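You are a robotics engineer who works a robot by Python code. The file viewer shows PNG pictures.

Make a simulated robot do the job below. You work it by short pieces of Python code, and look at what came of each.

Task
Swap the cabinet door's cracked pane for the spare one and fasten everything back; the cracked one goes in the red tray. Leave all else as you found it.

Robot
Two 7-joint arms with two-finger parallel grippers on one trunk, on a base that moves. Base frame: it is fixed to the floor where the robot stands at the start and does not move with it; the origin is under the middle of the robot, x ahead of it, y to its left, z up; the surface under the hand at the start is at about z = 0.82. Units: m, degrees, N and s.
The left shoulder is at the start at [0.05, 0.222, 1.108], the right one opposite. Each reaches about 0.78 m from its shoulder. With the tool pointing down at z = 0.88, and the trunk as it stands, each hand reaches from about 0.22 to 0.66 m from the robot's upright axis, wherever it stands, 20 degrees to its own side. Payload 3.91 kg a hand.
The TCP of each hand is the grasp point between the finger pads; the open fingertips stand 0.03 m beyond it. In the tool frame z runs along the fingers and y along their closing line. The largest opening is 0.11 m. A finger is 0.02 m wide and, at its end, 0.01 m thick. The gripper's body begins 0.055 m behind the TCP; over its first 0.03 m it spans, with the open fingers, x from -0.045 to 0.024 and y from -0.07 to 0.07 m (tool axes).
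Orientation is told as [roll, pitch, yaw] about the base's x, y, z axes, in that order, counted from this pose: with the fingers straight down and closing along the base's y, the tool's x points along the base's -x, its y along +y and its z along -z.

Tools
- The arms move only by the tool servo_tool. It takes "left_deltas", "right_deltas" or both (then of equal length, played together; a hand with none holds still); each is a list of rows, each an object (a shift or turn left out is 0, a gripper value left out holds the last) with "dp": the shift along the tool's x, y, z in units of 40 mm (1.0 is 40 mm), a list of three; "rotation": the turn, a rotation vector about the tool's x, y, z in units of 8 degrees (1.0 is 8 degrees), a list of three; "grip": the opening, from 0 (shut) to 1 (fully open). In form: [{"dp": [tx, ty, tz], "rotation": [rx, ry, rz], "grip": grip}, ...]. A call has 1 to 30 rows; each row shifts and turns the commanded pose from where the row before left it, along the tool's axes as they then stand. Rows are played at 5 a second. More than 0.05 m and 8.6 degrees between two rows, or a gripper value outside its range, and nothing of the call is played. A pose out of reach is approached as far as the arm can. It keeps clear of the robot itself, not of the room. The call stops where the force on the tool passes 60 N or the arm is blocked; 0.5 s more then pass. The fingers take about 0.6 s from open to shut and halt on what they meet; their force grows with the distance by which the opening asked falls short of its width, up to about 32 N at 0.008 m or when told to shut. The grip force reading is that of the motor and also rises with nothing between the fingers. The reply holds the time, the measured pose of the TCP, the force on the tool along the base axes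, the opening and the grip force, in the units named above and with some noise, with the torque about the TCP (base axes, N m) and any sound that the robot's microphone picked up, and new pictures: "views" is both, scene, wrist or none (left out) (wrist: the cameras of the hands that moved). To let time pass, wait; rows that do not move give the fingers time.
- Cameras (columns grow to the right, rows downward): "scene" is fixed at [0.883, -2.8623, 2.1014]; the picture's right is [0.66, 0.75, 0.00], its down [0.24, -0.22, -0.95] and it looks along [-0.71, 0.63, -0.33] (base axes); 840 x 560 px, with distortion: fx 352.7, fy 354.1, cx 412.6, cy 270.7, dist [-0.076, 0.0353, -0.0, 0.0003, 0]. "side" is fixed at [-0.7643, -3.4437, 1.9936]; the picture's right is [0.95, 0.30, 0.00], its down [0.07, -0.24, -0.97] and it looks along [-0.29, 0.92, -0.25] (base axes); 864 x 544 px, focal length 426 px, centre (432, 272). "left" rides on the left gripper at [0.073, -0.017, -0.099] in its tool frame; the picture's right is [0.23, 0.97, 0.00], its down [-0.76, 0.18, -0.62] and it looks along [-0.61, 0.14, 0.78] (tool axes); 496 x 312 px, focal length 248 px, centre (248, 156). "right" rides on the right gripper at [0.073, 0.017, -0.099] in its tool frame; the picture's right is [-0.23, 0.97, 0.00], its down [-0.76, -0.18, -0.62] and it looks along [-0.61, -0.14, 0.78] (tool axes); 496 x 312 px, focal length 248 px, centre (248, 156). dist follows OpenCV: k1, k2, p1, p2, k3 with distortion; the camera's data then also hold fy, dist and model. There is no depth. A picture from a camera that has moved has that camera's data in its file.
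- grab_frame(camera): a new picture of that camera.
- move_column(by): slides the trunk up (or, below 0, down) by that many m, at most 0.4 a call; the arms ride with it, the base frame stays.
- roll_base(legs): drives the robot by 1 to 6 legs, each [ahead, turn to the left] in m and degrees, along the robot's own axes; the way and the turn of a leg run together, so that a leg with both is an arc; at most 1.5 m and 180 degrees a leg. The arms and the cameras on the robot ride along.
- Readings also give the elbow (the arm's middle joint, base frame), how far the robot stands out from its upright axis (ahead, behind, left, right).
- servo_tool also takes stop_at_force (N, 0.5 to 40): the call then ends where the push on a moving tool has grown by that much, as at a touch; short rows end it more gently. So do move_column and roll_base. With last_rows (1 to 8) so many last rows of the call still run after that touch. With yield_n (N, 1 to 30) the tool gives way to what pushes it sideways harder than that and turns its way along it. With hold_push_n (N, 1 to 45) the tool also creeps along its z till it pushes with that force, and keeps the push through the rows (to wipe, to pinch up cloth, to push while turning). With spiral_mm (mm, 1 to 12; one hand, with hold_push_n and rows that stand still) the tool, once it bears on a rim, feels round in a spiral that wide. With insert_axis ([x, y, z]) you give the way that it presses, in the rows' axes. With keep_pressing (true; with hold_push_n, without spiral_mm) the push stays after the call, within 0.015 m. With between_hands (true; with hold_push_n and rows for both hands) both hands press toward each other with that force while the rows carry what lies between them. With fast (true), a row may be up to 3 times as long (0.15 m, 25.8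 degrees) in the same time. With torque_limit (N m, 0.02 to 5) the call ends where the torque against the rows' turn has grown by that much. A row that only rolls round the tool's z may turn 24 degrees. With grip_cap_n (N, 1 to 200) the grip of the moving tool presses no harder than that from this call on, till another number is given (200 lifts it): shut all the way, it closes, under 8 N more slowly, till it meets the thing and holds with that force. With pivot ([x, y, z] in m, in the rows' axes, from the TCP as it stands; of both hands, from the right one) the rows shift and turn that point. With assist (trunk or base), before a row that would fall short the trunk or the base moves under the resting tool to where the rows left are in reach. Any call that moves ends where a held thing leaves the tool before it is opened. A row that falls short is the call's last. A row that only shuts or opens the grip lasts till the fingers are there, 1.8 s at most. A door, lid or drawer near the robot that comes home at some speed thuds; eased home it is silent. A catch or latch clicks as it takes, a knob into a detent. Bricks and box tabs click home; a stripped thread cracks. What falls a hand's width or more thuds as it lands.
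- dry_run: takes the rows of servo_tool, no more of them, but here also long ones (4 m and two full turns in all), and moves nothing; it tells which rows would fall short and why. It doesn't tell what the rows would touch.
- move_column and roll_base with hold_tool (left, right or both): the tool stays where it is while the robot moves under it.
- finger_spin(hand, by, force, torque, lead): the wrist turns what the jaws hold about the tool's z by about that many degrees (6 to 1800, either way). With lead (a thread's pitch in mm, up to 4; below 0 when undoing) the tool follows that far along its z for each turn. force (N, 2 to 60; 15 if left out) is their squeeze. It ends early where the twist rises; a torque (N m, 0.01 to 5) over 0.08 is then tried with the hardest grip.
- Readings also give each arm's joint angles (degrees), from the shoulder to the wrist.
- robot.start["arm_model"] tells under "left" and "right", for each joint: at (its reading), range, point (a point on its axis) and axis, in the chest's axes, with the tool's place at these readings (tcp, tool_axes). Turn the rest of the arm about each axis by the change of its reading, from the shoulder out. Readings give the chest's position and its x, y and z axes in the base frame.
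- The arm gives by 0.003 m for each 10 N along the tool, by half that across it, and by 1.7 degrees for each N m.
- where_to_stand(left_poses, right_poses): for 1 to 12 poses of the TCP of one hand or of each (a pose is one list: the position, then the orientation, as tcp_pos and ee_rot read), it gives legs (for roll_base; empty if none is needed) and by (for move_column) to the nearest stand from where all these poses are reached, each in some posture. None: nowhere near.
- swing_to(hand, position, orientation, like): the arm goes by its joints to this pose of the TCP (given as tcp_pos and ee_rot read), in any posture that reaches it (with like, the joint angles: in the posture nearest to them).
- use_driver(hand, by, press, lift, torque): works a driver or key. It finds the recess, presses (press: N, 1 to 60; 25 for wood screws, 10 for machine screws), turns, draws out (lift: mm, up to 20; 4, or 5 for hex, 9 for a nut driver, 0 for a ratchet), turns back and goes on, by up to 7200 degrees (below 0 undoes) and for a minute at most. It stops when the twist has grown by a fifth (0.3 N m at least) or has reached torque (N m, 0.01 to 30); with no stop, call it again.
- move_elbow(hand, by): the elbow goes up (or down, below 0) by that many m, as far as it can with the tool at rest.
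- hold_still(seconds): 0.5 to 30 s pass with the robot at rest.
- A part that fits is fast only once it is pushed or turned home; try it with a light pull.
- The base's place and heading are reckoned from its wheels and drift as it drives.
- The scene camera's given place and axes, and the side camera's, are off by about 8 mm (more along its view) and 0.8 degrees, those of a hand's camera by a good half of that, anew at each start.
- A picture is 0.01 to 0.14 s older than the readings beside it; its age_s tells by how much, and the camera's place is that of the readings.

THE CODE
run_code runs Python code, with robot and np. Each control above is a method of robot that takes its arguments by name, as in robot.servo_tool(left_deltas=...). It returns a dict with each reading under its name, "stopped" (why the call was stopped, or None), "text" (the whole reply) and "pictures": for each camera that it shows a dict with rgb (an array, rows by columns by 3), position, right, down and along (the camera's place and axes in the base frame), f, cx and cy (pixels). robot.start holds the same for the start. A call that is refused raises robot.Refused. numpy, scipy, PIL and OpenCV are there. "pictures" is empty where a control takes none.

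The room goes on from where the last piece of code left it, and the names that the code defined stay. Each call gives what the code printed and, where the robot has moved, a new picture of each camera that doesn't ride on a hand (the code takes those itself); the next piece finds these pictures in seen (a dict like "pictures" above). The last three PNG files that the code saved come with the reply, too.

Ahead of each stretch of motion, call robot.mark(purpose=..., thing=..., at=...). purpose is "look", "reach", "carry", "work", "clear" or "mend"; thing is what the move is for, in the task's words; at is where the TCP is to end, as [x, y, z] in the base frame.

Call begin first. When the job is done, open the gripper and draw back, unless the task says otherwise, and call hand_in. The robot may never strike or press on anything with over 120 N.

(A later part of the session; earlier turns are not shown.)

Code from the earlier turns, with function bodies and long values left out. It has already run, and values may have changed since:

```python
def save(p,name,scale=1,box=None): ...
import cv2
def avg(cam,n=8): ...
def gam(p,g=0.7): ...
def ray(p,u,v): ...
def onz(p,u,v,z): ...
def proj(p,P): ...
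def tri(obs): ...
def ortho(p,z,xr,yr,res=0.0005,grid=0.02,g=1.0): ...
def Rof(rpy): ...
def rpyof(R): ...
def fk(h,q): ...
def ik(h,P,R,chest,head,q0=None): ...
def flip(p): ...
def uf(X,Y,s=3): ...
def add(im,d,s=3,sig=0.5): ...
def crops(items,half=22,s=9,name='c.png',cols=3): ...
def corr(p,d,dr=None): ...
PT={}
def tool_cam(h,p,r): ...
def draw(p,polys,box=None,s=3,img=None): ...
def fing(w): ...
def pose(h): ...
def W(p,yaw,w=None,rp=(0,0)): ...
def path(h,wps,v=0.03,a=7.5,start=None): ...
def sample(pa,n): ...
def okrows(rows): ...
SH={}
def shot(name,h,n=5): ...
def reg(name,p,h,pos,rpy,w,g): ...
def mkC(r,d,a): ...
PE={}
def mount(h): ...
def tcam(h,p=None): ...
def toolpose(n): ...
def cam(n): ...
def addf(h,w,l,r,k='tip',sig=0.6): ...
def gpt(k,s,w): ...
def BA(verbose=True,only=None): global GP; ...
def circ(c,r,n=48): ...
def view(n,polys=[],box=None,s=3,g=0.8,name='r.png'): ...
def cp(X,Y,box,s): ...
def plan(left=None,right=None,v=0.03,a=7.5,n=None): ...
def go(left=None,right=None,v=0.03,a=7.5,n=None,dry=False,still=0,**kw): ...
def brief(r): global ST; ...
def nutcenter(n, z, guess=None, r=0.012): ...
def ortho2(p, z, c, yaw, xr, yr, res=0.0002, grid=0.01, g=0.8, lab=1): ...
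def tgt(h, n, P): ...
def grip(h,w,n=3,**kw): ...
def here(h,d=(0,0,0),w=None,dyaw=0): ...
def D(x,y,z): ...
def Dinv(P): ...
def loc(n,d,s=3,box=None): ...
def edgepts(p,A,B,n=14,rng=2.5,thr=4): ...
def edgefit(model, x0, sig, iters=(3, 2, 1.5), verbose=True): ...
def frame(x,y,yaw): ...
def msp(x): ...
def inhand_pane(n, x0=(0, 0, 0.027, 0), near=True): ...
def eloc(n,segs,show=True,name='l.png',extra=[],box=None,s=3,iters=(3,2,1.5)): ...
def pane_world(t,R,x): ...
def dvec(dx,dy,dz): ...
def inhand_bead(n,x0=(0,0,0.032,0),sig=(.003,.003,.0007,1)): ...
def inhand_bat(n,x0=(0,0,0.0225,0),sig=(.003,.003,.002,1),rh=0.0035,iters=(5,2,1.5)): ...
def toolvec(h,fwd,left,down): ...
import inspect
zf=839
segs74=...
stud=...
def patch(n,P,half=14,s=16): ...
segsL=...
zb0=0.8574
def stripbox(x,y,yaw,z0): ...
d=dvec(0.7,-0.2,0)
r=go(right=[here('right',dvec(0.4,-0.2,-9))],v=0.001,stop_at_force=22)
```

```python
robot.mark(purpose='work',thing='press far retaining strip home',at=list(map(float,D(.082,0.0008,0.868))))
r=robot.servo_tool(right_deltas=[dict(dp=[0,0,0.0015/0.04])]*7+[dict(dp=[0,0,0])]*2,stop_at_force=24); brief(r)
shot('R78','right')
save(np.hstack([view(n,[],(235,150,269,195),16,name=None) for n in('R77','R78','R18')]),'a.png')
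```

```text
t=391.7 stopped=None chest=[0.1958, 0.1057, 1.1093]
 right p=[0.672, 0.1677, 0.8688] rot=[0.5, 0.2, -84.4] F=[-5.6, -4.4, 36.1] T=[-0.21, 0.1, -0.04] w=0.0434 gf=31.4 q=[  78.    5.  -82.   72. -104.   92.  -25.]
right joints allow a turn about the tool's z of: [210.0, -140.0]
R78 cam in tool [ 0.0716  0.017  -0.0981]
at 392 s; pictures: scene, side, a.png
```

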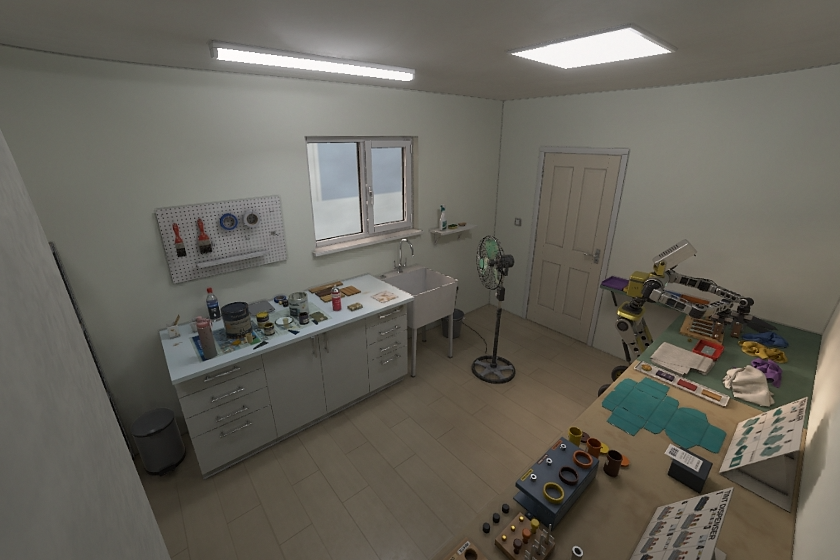

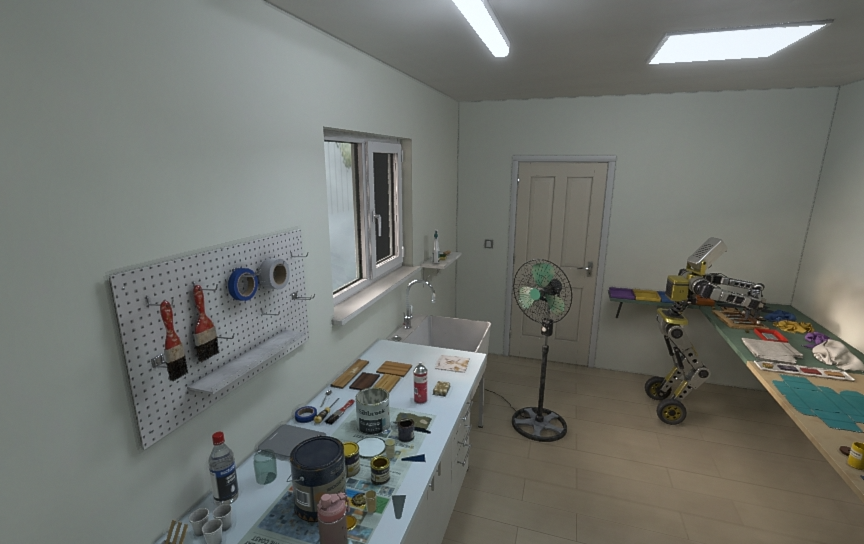

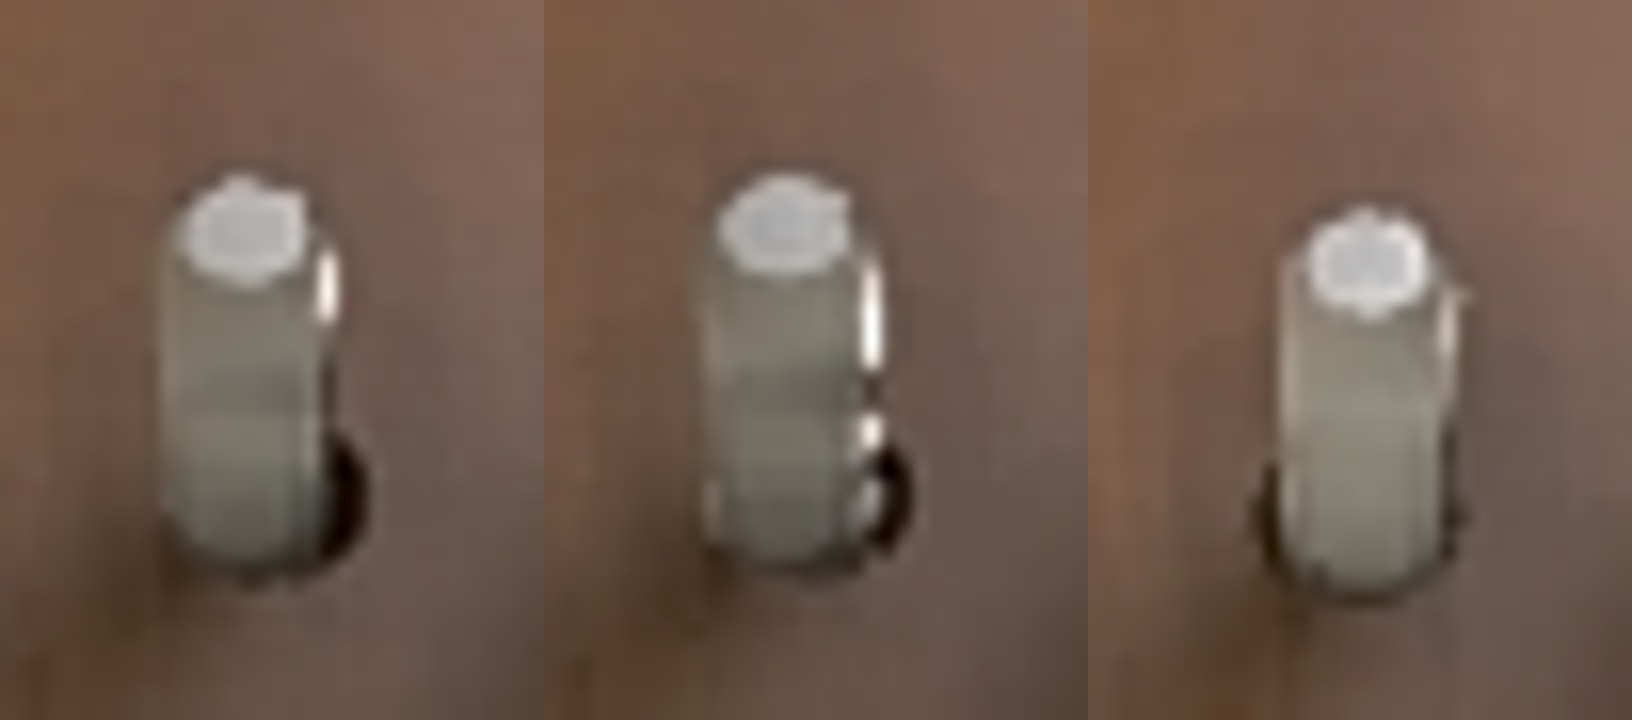

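```python
robot.mark(purpose='work',thing='light pull on far retaining strip',at=list(map(float,D(.082,0.0008,0.871))))
r=robot.servo_tool(right_deltas=[dict(dp=[0,0,-z/40]) for z in(3,5,5,4,2)]+[dict(dp=[0,0,0])]*3); brief(r)
r=robot.servo_tool(right_deltas=[dict(dp=[0,0,-0.6/40])]*5+[dict(dp=[0,0,0])]*3,stop_at_force=4.5); brief(r)
shot('R79','right')
save(np.hstack([view(n,[],(235,150,269,195),16,name=None) for n in('R78','R79','R18')]),'a.png')
```

```text
t=393.4 stopped=None chest=[0.1985, 0.1061, 1.1089]
 right p=[0.6721, 0.1677, 0.869] rot=[0.2, 0.0, -84.3] F=[0.2, -0.7, 2.4] T=[-0.01, -0.07, -0.03] w=0.0434 gf=32.1 q=[  78.    6.  -82.   73. -104.   93.  -25.]
right joints allow a turn about the tool's z of: [210.0, -140.0]
t=395.2 stopped=None chest=[0.1986, 0.1061, 1.1089]
 right p=[0.672, 0.1677, 0.8721] rot=[0.1, 0.0, -84.3] F=[-0.4, 0.0, -0.8] T=[0.01, -0.02, -0.03] w=0.0434 gf=32.6 q=[  78.    6.  -82.   73. -103.   93.  -25.]
right joints allow a turn about the tool's z of: [210.0, -140.0]
R79 cam in tool [ 0.0712  0.0177 -0.0969]
at 395 s; pictures: scene, side, a.png
```

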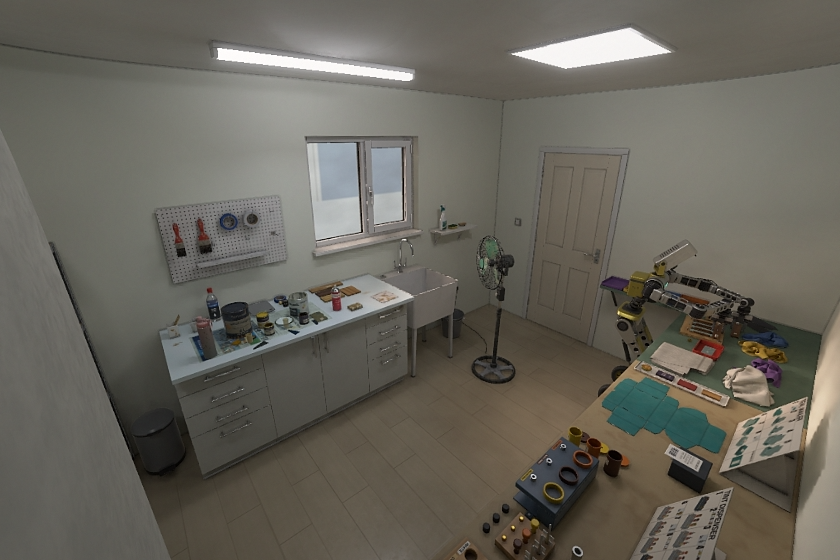

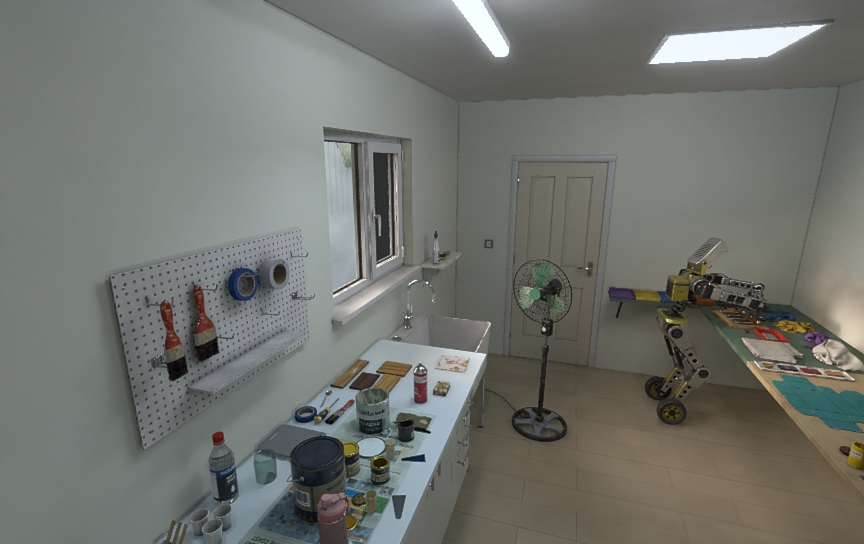

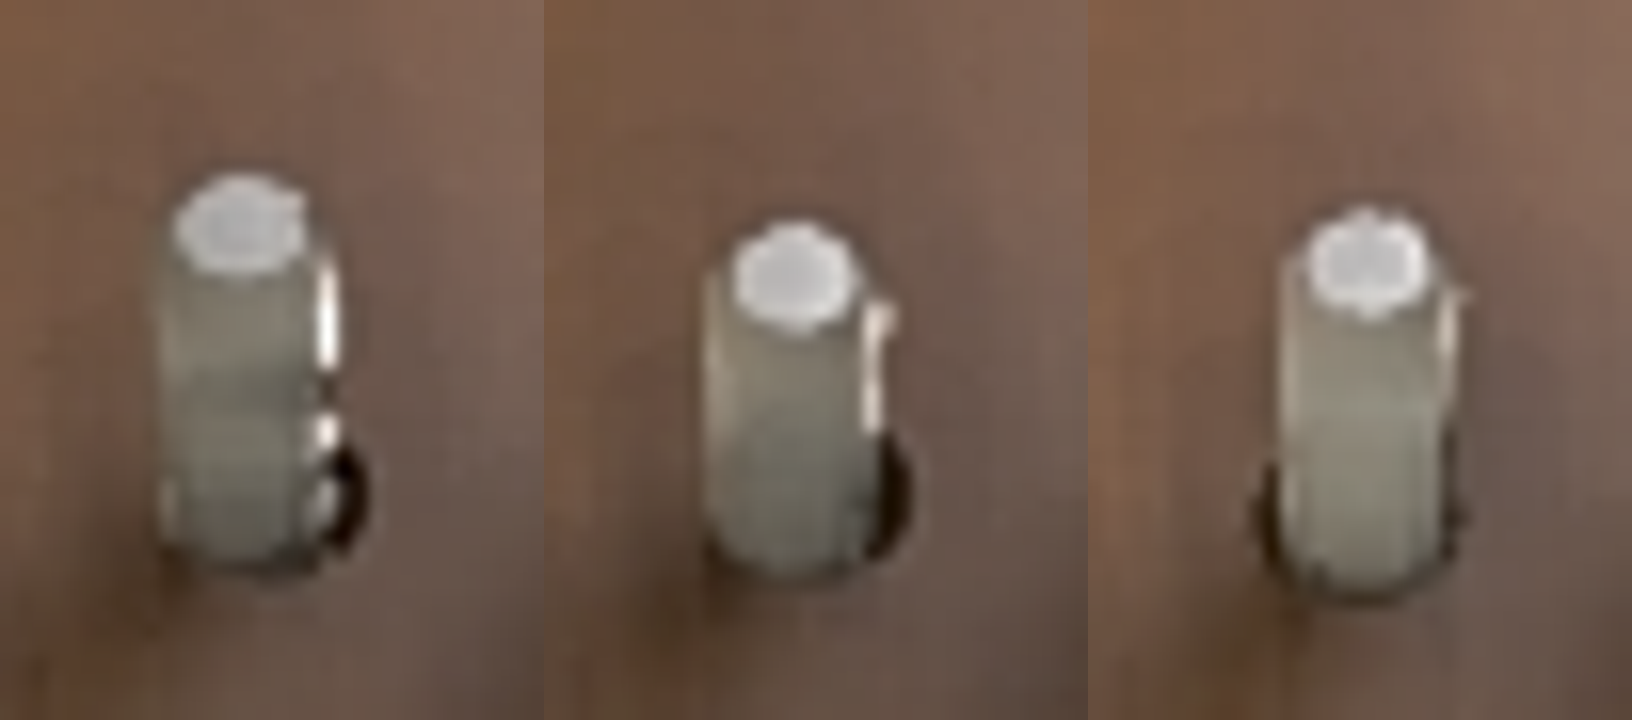

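```python
robot.mark(purpose='work',thing='lift far retaining strip clear of its pins to press it home again',at=list(map(float,D(.082,0.0008,0.889))))
r=go(right=[here('right',dvec(0.7,-0.2,2)),here('right',dvec(0.7,-0.2,17.5))],v=0.0015,stop_at_force=3.5)
shot('R80','right'); shot('L80','left')
save(np.hstack([view(n,[],(235,150,269,195),16,name=None) for n in('R79','R80','R75')]),'a.png')
```

```text
t=398.0 stopped=None chest=[0.1986, 0.1061, 1.1089]
 right p=[0.6742, 0.1671, 0.8888] rot=[0.1, 0.0, -84.3] F=[0.1, 0.8, -0.5] T=[0.02, 0.02, 0.03] w=0.0434 gf=32.2 q=[  80.    6.  -81.   73. -102.   94.  -25.]
right joints allow a turn about the tool's z of: [210.0, -140.0]
R80 cam in tool [ 0.0736  0.0174 -0.0988]
L80 cam in tool [ 0.0725 -0.0196 -0.1004]
at 398 s; pictures: scene, side, a.png
```

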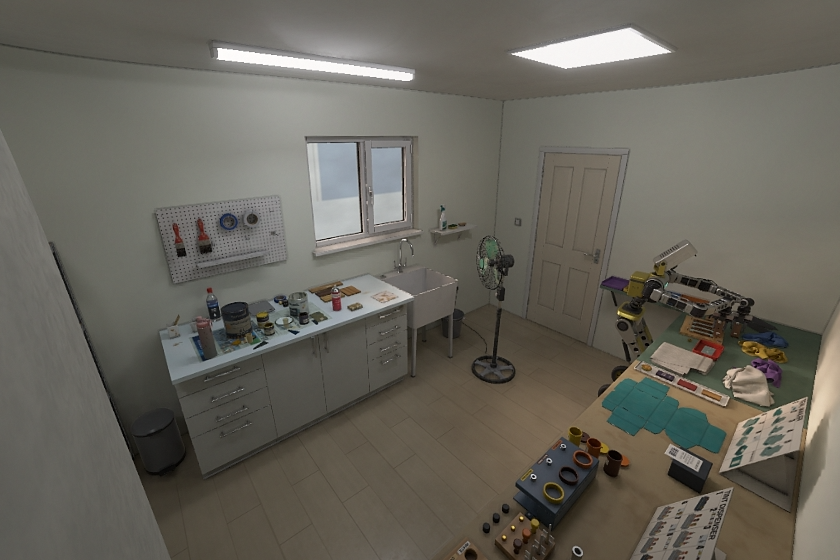

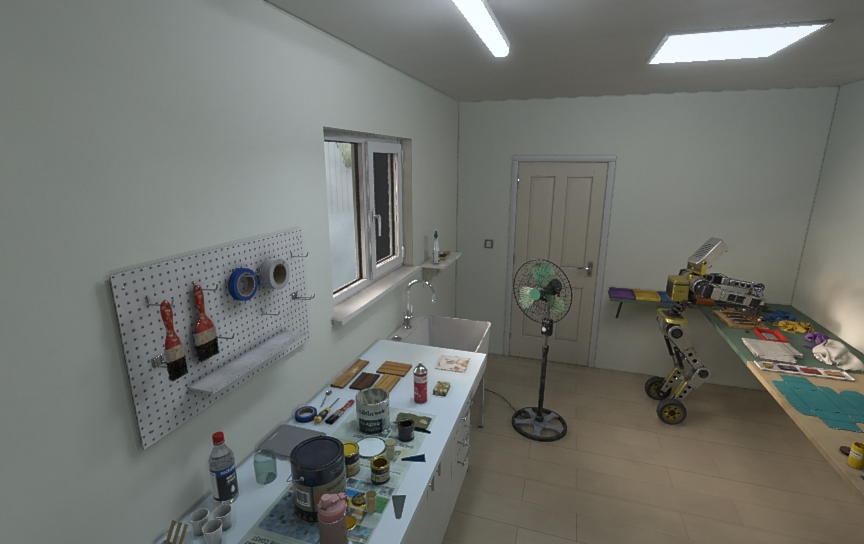

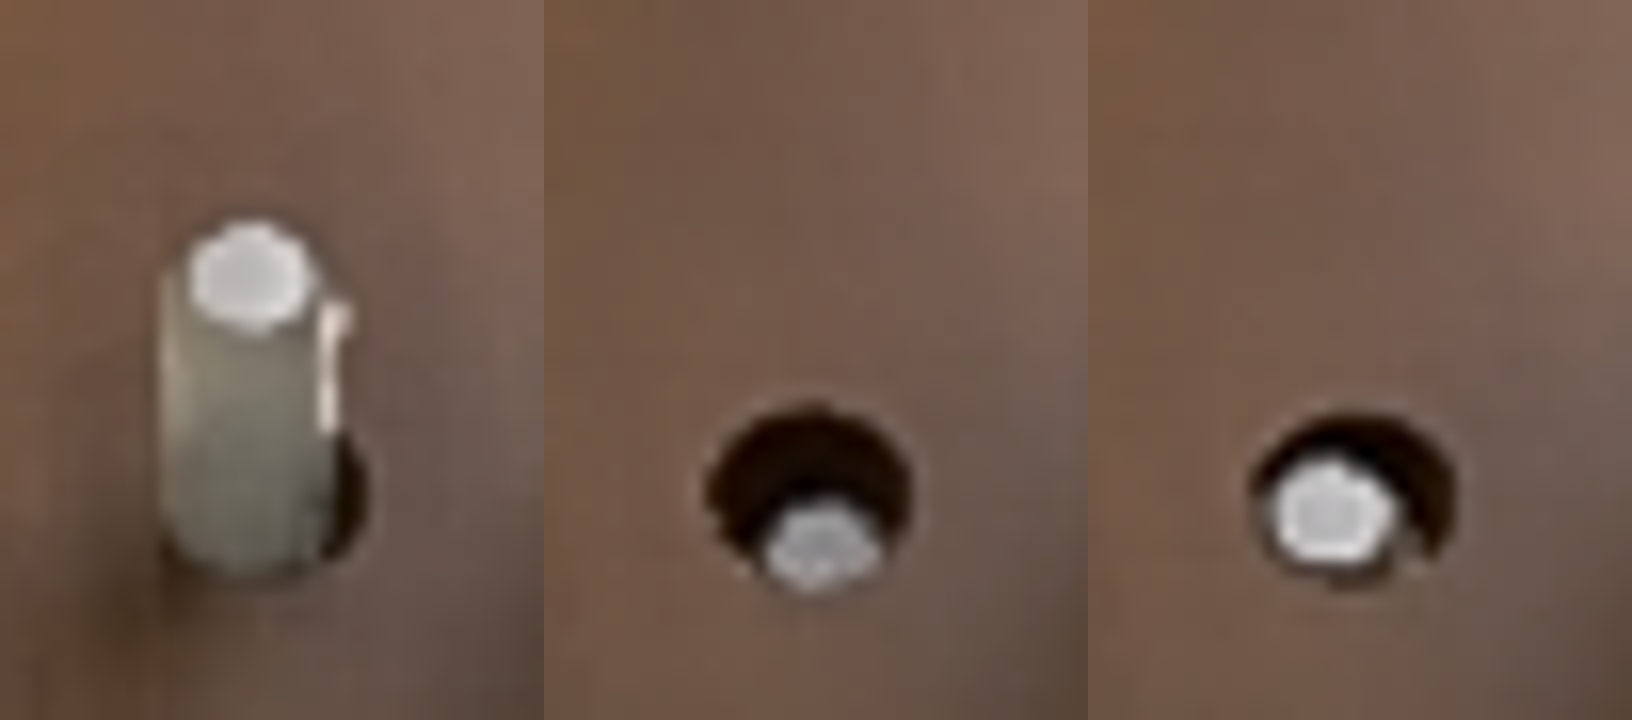

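```python
def best(P,names,k=6):
    o=[]
    for n in names:
        try: c=cam(n)
        except Exception as e: continue
        v=np.array(P)-c['position']; 
        if v@c['along']<0.02: continue
        uv=proj(c,P)
        X,Y=495-uv[0],311-uv[1]
        lim=(125-0.1*X*0.0 -X*0.12) if SH[n]['hand']=='right' else (60+X*0.125)
        if 10<X<486 and lim+12<Y<302: o.append((round(float(np.linalg.norm(v)),3),n,int(X),int(Y)))
    return sorted(o)[:k]
names=list(SH)
def crop(n,X,Y,half=22,s=8):
    X=int(np.clip(X,half,496-half)); Y=int(np.clip(Y,half,312-half))
    im=view(n,[],(X-half,Y-half,X+half,Y+half),s,name=None).copy(); cv2.putText(im,n,(4,18),0,0.6,(0,255,255),2); return im
rows=[]
for k in('pFL','pFR','pNL','pNR'):
    b=best(PT[k]-[0,0,0.007],names[names.index('L26'):],4); print(k,b)
    rows.append(np.hstack([crop(n,X,Y) for _,n,X,Y in b]))
save(np.vstack(rows),'a.png')
rows=[]
for k in('kFL','kFR','kNL','kNR'):
    b=best(PT[k]-[0,0,0.007],names[:names.index('R18')],4); print(k,b)
    rows.append(np.hstack([crop(n,X,Y) for _,n,X,Y in b]))
save(np.vstack(rows),'b.png')
```

```text
pFL [(0.2, 'L27', 413, 124), (0.208, 'L72', 401, 139), (0.23, 'R39', 92, 140), (0.232, 'L42', 472, 202)]
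pFR [(0.227, 'R64', 310, 99), (0.23, 'R27', 202, 163), (0.234, 'R32', 308, 110), (0.237, 'R29', 306, 112)]
pNL [(0.148, 'L70', 29, 300), (0.149, 'L36', 36, 297), (0.149, 'L37', 32, 296), (0.154, 'L67', 435, 228)]
pNR []
Traceback (most recent call last):
  File "code85", line 20, in <module>
    rows.append(np.hstack([crop(n,X,Y) for _,n,X,Y in b]))
                ~~~~~~~~~^^^^^^^^^^^^^^^^^^^^^^^^^^^^^^^^
ValueError: need at least one array to concatenate
at 398 s; pictures: none, as the robot has not moved
```

```python
def mont(keys,nm,name):
    rows=[]
    for k in keys:
        b=best(PT[k]-[0,0,0.007],nm,4); print(k,b)
        if not b: continue
        ims=[crop(n,X,Y,24,8) for _,n,X,Y in b]; ims+=[ims[0]*0]*(4-len(ims))
        rows.append(np.hstack(ims))
    save(np.vstack(rows),name)
mont(('pFL','pFR','pNL'),names[names.index('L26'):],'a.png')
mont(('kFL','kNL','kNR'),names[:names.index('R18')],'b.png')
eloc('L80',segsL,name='c.png',extra=stripbox(.082,0,0,0.8593),box=(340,80,496,240),s=8)
```

```text
pFL [(0.2, 'L27', 413, 124), (0.208, 'L72', 401, 139), (0.23, 'R39', 92, 140), (0.232, 'L42', 472, 202)]
pFR [(0.227, 'R64', 310, 99), (0.23, 'R27', 202, 163), (0.234, 'R32', 308, 110), (0.237, 'R29', 306, 112)]
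pNL [(0.148, 'L70', 29, 300), (0.149, 'L36', 36, 297), (0.149, 'L37', 32, 296), (0.154, 'L67', 435, 228)]
kFL [(0.195, 'R7', 94, 150), (0.199, 'R8', 98, 158), (0.277, 'L9', 221, 130), (0.282, 'L2', 406, 206)]
kNL [(0.21, 'L9', 308, 271), (0.231, 'L17', 370, 174), (0.231, 'R1', 246, 262), (0.27, 'L0', 274, 159)]
kNR [(0.252, 'R3', 451, 253), (0.31, 'R0', 130, 158)]
edges [(14, 0.07), (14, 0.2), (14, -0.01), (14, 0.07), (14, -0.45)]
L80 dev mm [ 0.8 -1.6 -0.2] door [185.2 167.4 857. ] rpy [ -0.31   0.04 -86.41]
at 398 s; pictures: a.png, b.png, c.png
```

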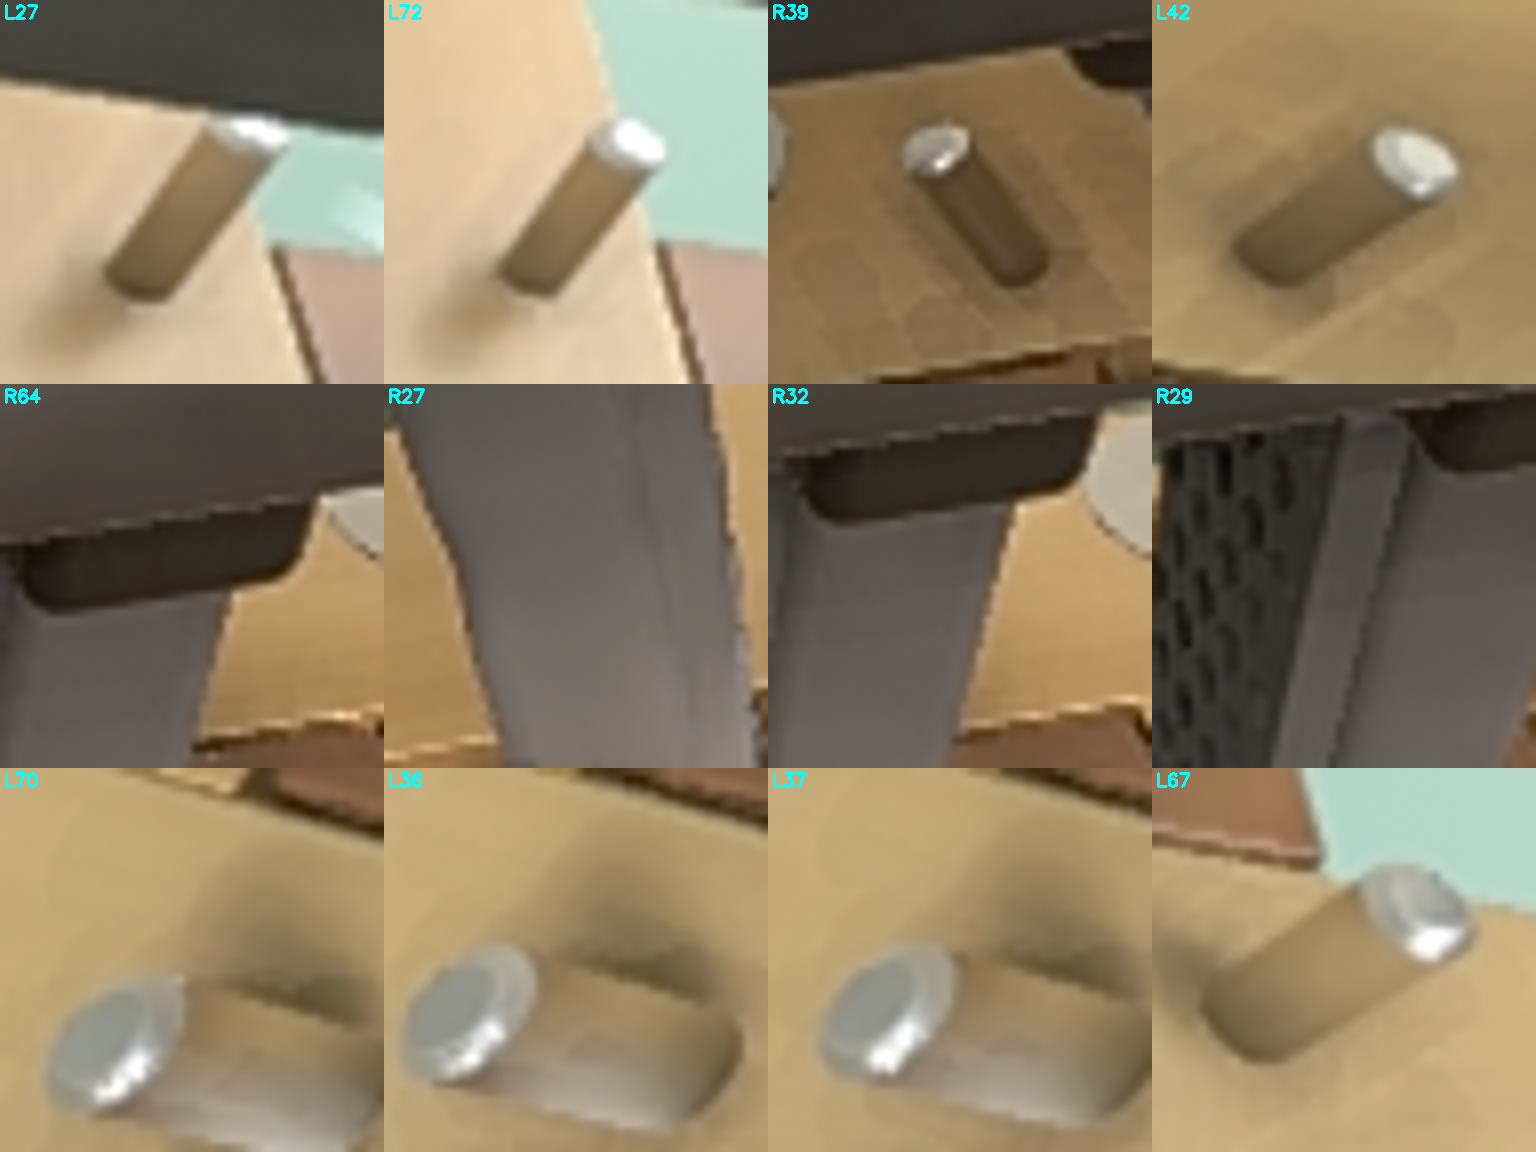

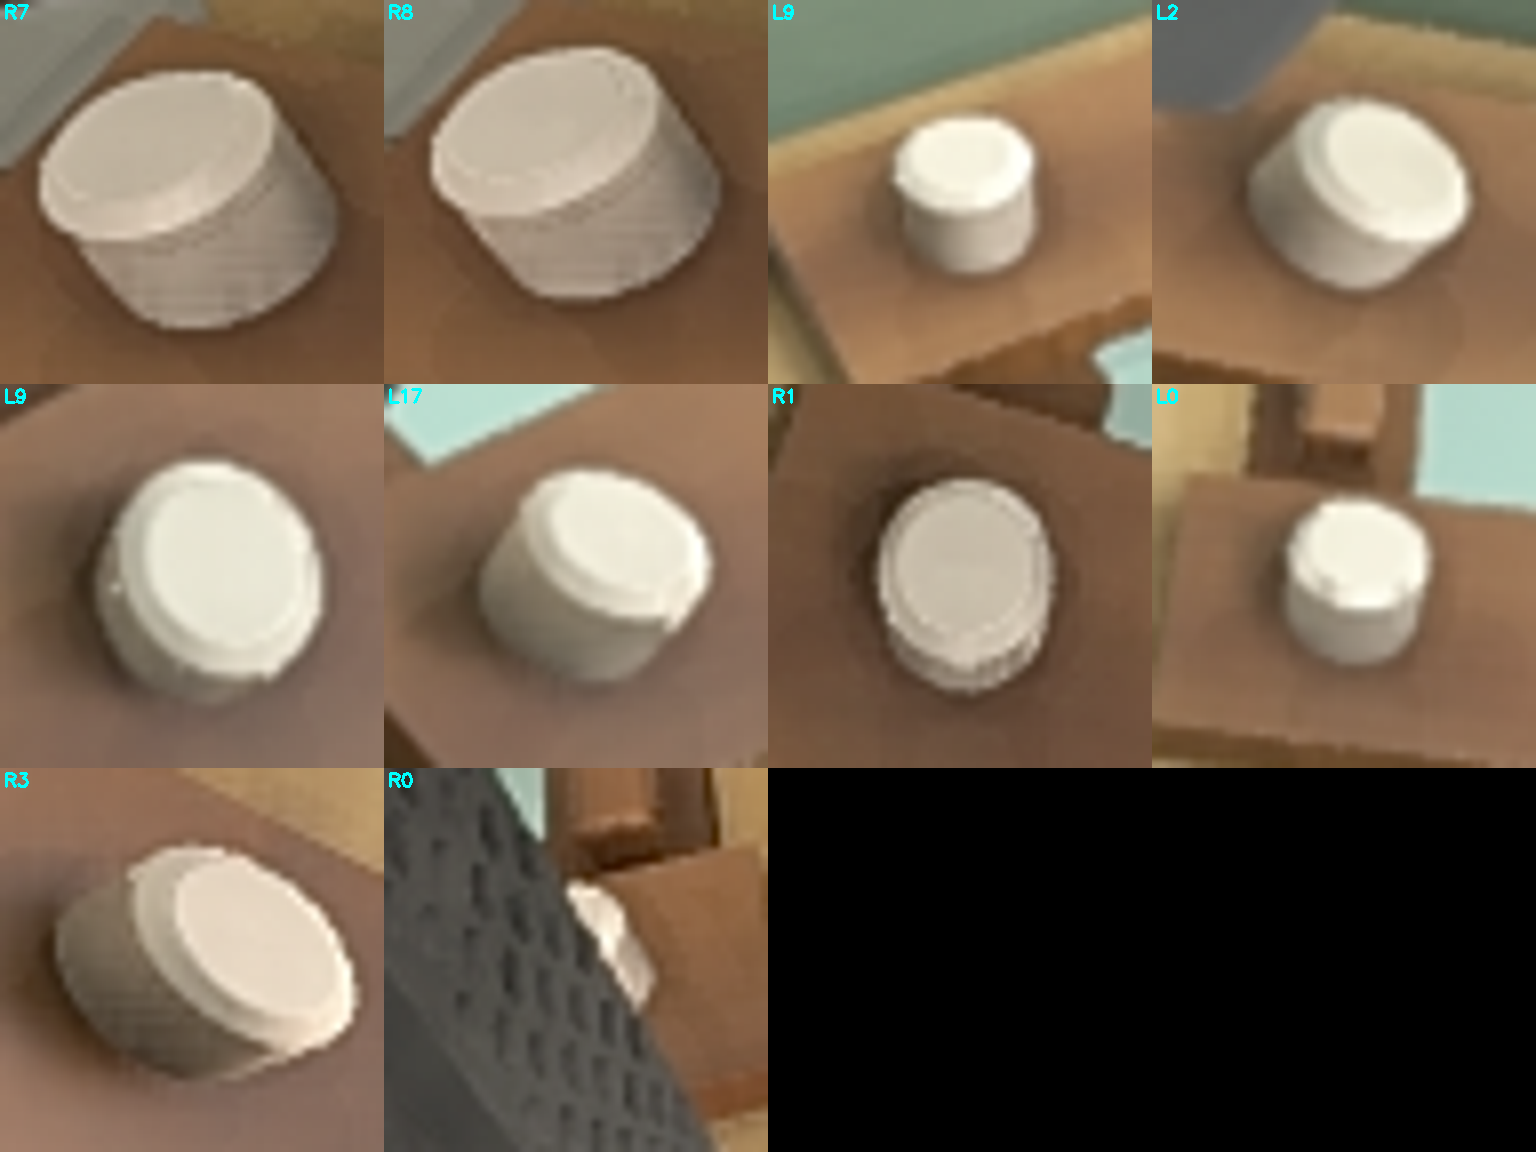

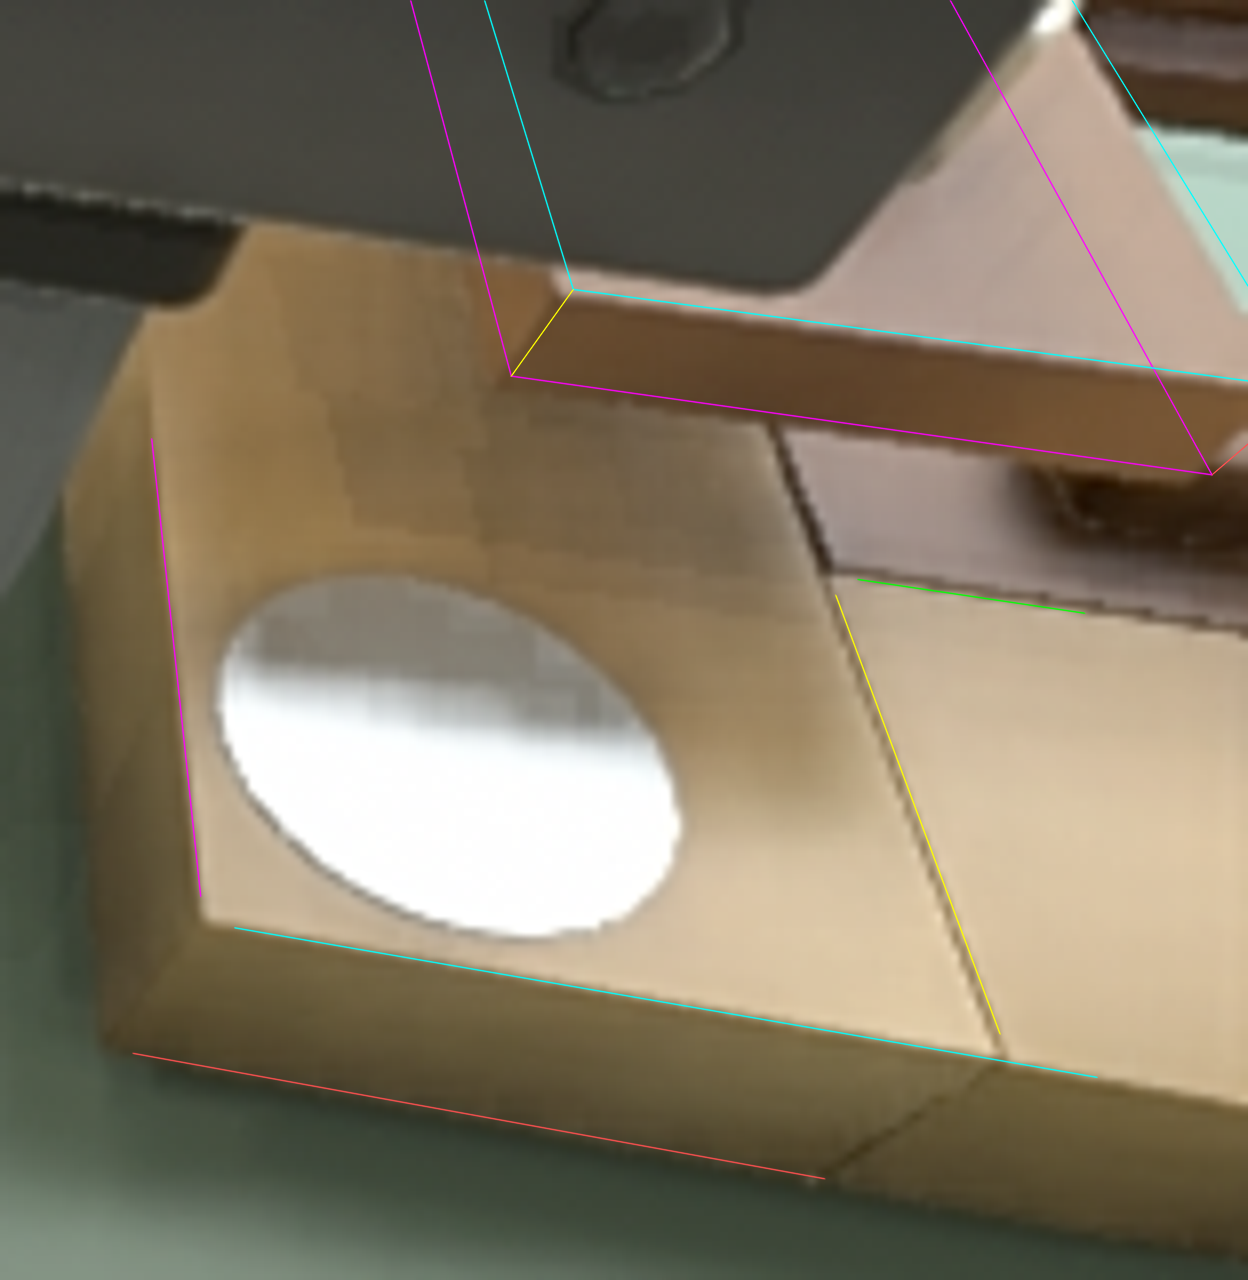

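```python
def dirv(yaw): return np.array([np.cos(np.radians(yaw)),np.sin(np.radians(yaw)),0])
cF=np.array([0.799,-0.0951,0.835]); cN=np.array([0.7579,0.3443,0.835])
i0=names.index('R21'); i1=names.index('R73')+1; j0=names.index('L27')
rows=[]
for P,nm in((cF+0.11*dirv(94),names[i0:i1]),(cF-0.11*dirv(94),names[i0:i1]),(cN+0.11*dirv(93.3),names[j0:]),(cN-0.11*dirv(93.3),names[j0:])):
    b=best(P,nm,4); print(np.round(P,3),b)
    if not b: continue
    ims=[crop(n,X,Y,48,4) for _,n,X,Y in b]; ims+=[ims[0]*0]*(4-len(ims)); rows.append(np.hstack(ims))
save(np.vstack(rows),'a.png')
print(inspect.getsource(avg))
S1=avg('scene',12); S2=avg('side',12)
o=[]
for S in(S1,S2):
    uv=proj(S,D(.05,0,.86)); u,v=int(uv[0]),int(uv[1]); o.append(cv2.resize(gam(S['rgb'][v-32:v+32,u-40:u+40],0.7) if True else 0,None,fx=10,fy=10,interpolation=cv2.INTER_CUBIC))
save(np.hstack(o),'b.png')
```

```text
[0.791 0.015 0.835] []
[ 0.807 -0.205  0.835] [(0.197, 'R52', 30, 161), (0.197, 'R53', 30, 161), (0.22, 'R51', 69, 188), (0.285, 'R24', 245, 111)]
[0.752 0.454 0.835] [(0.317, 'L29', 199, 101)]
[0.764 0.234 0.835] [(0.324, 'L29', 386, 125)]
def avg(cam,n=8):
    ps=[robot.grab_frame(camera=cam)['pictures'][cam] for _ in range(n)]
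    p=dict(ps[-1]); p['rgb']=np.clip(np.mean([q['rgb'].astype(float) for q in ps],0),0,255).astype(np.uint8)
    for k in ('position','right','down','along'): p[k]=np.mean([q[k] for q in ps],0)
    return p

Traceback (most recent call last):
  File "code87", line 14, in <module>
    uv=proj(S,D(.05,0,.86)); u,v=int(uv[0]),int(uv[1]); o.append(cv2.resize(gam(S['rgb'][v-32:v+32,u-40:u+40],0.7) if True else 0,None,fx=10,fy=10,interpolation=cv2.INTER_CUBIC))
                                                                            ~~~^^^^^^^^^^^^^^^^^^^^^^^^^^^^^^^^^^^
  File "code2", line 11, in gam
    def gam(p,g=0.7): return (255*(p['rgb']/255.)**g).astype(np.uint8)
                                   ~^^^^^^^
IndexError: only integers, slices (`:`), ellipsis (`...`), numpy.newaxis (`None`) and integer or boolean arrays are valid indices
at 398 s; pictures: a.png
```

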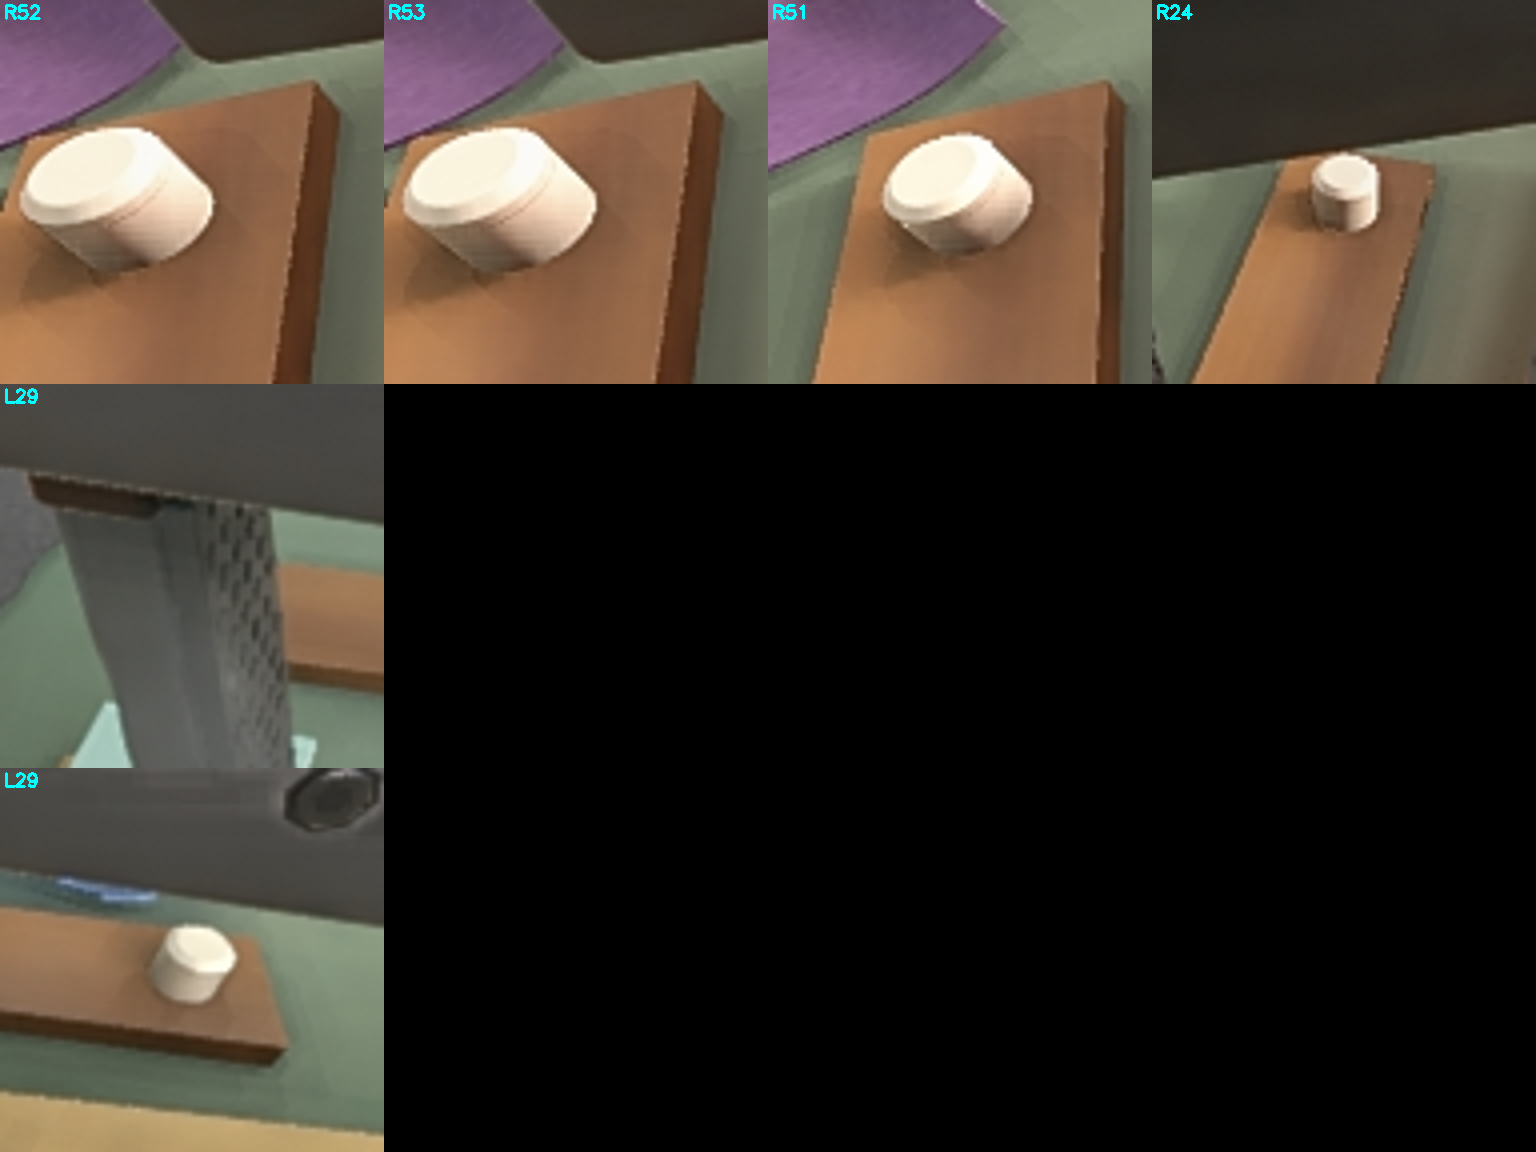

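```python
o=[]
for S in(S1,S2):
    uv=proj(S,D(.05,0,.86)); u,v=int(uv[0]),int(uv[1]); o.append(cv2.resize(gam(S,0.7)[v-32:v+32,u-40:u+40],None,fx=10,fy=10,interpolation=cv2.INTER_CUBIC))
save(np.hstack(o),'b.png')
def capm(P,r=0.009,h=0.014):
    P=np.array(P); return [circ(P,r),circ(P+[0,0,h-.002],r),circ(P+[0,0,h],r-.002)]
PE.pop('L77'); eloc('L77',segsL,show=False)
box=(385,70,496,170)
ims=[view('L77',stripbox(.082,0,0,0.8395)+capm(D(.082,.11,.8475)),box,7,name=None),view('L75',stripbox(.082,0,0,0.8574)+capm(D(.082,.11,.8654)),box,7,name=None)]
ims2=[view('L17',stripbox(-.082,0,0,0.8395)+capm(D(-.082,.11,.8475)),(315,120,426,220),7,name=None),view('L2',stripbox(.082,0,0,0.8395)+capm(D(.082,.11,.8475)),(350,150,461,250),7,name=None)]
save(np.vstack([np.hstack(ims),np.hstack(ims2)]),'a.png')
```

```text
edges [(14, 0.07), (14, 0.15), (14, -0.1), (3, 1.34), (14, -0.18)]
L77 dev mm [ 1.9 -0.4  0.1] door [185.  169.  859.2] rpy [ -0.28  -1.1  -86.18]
at 398 s; pictures: b.png, a.png
```

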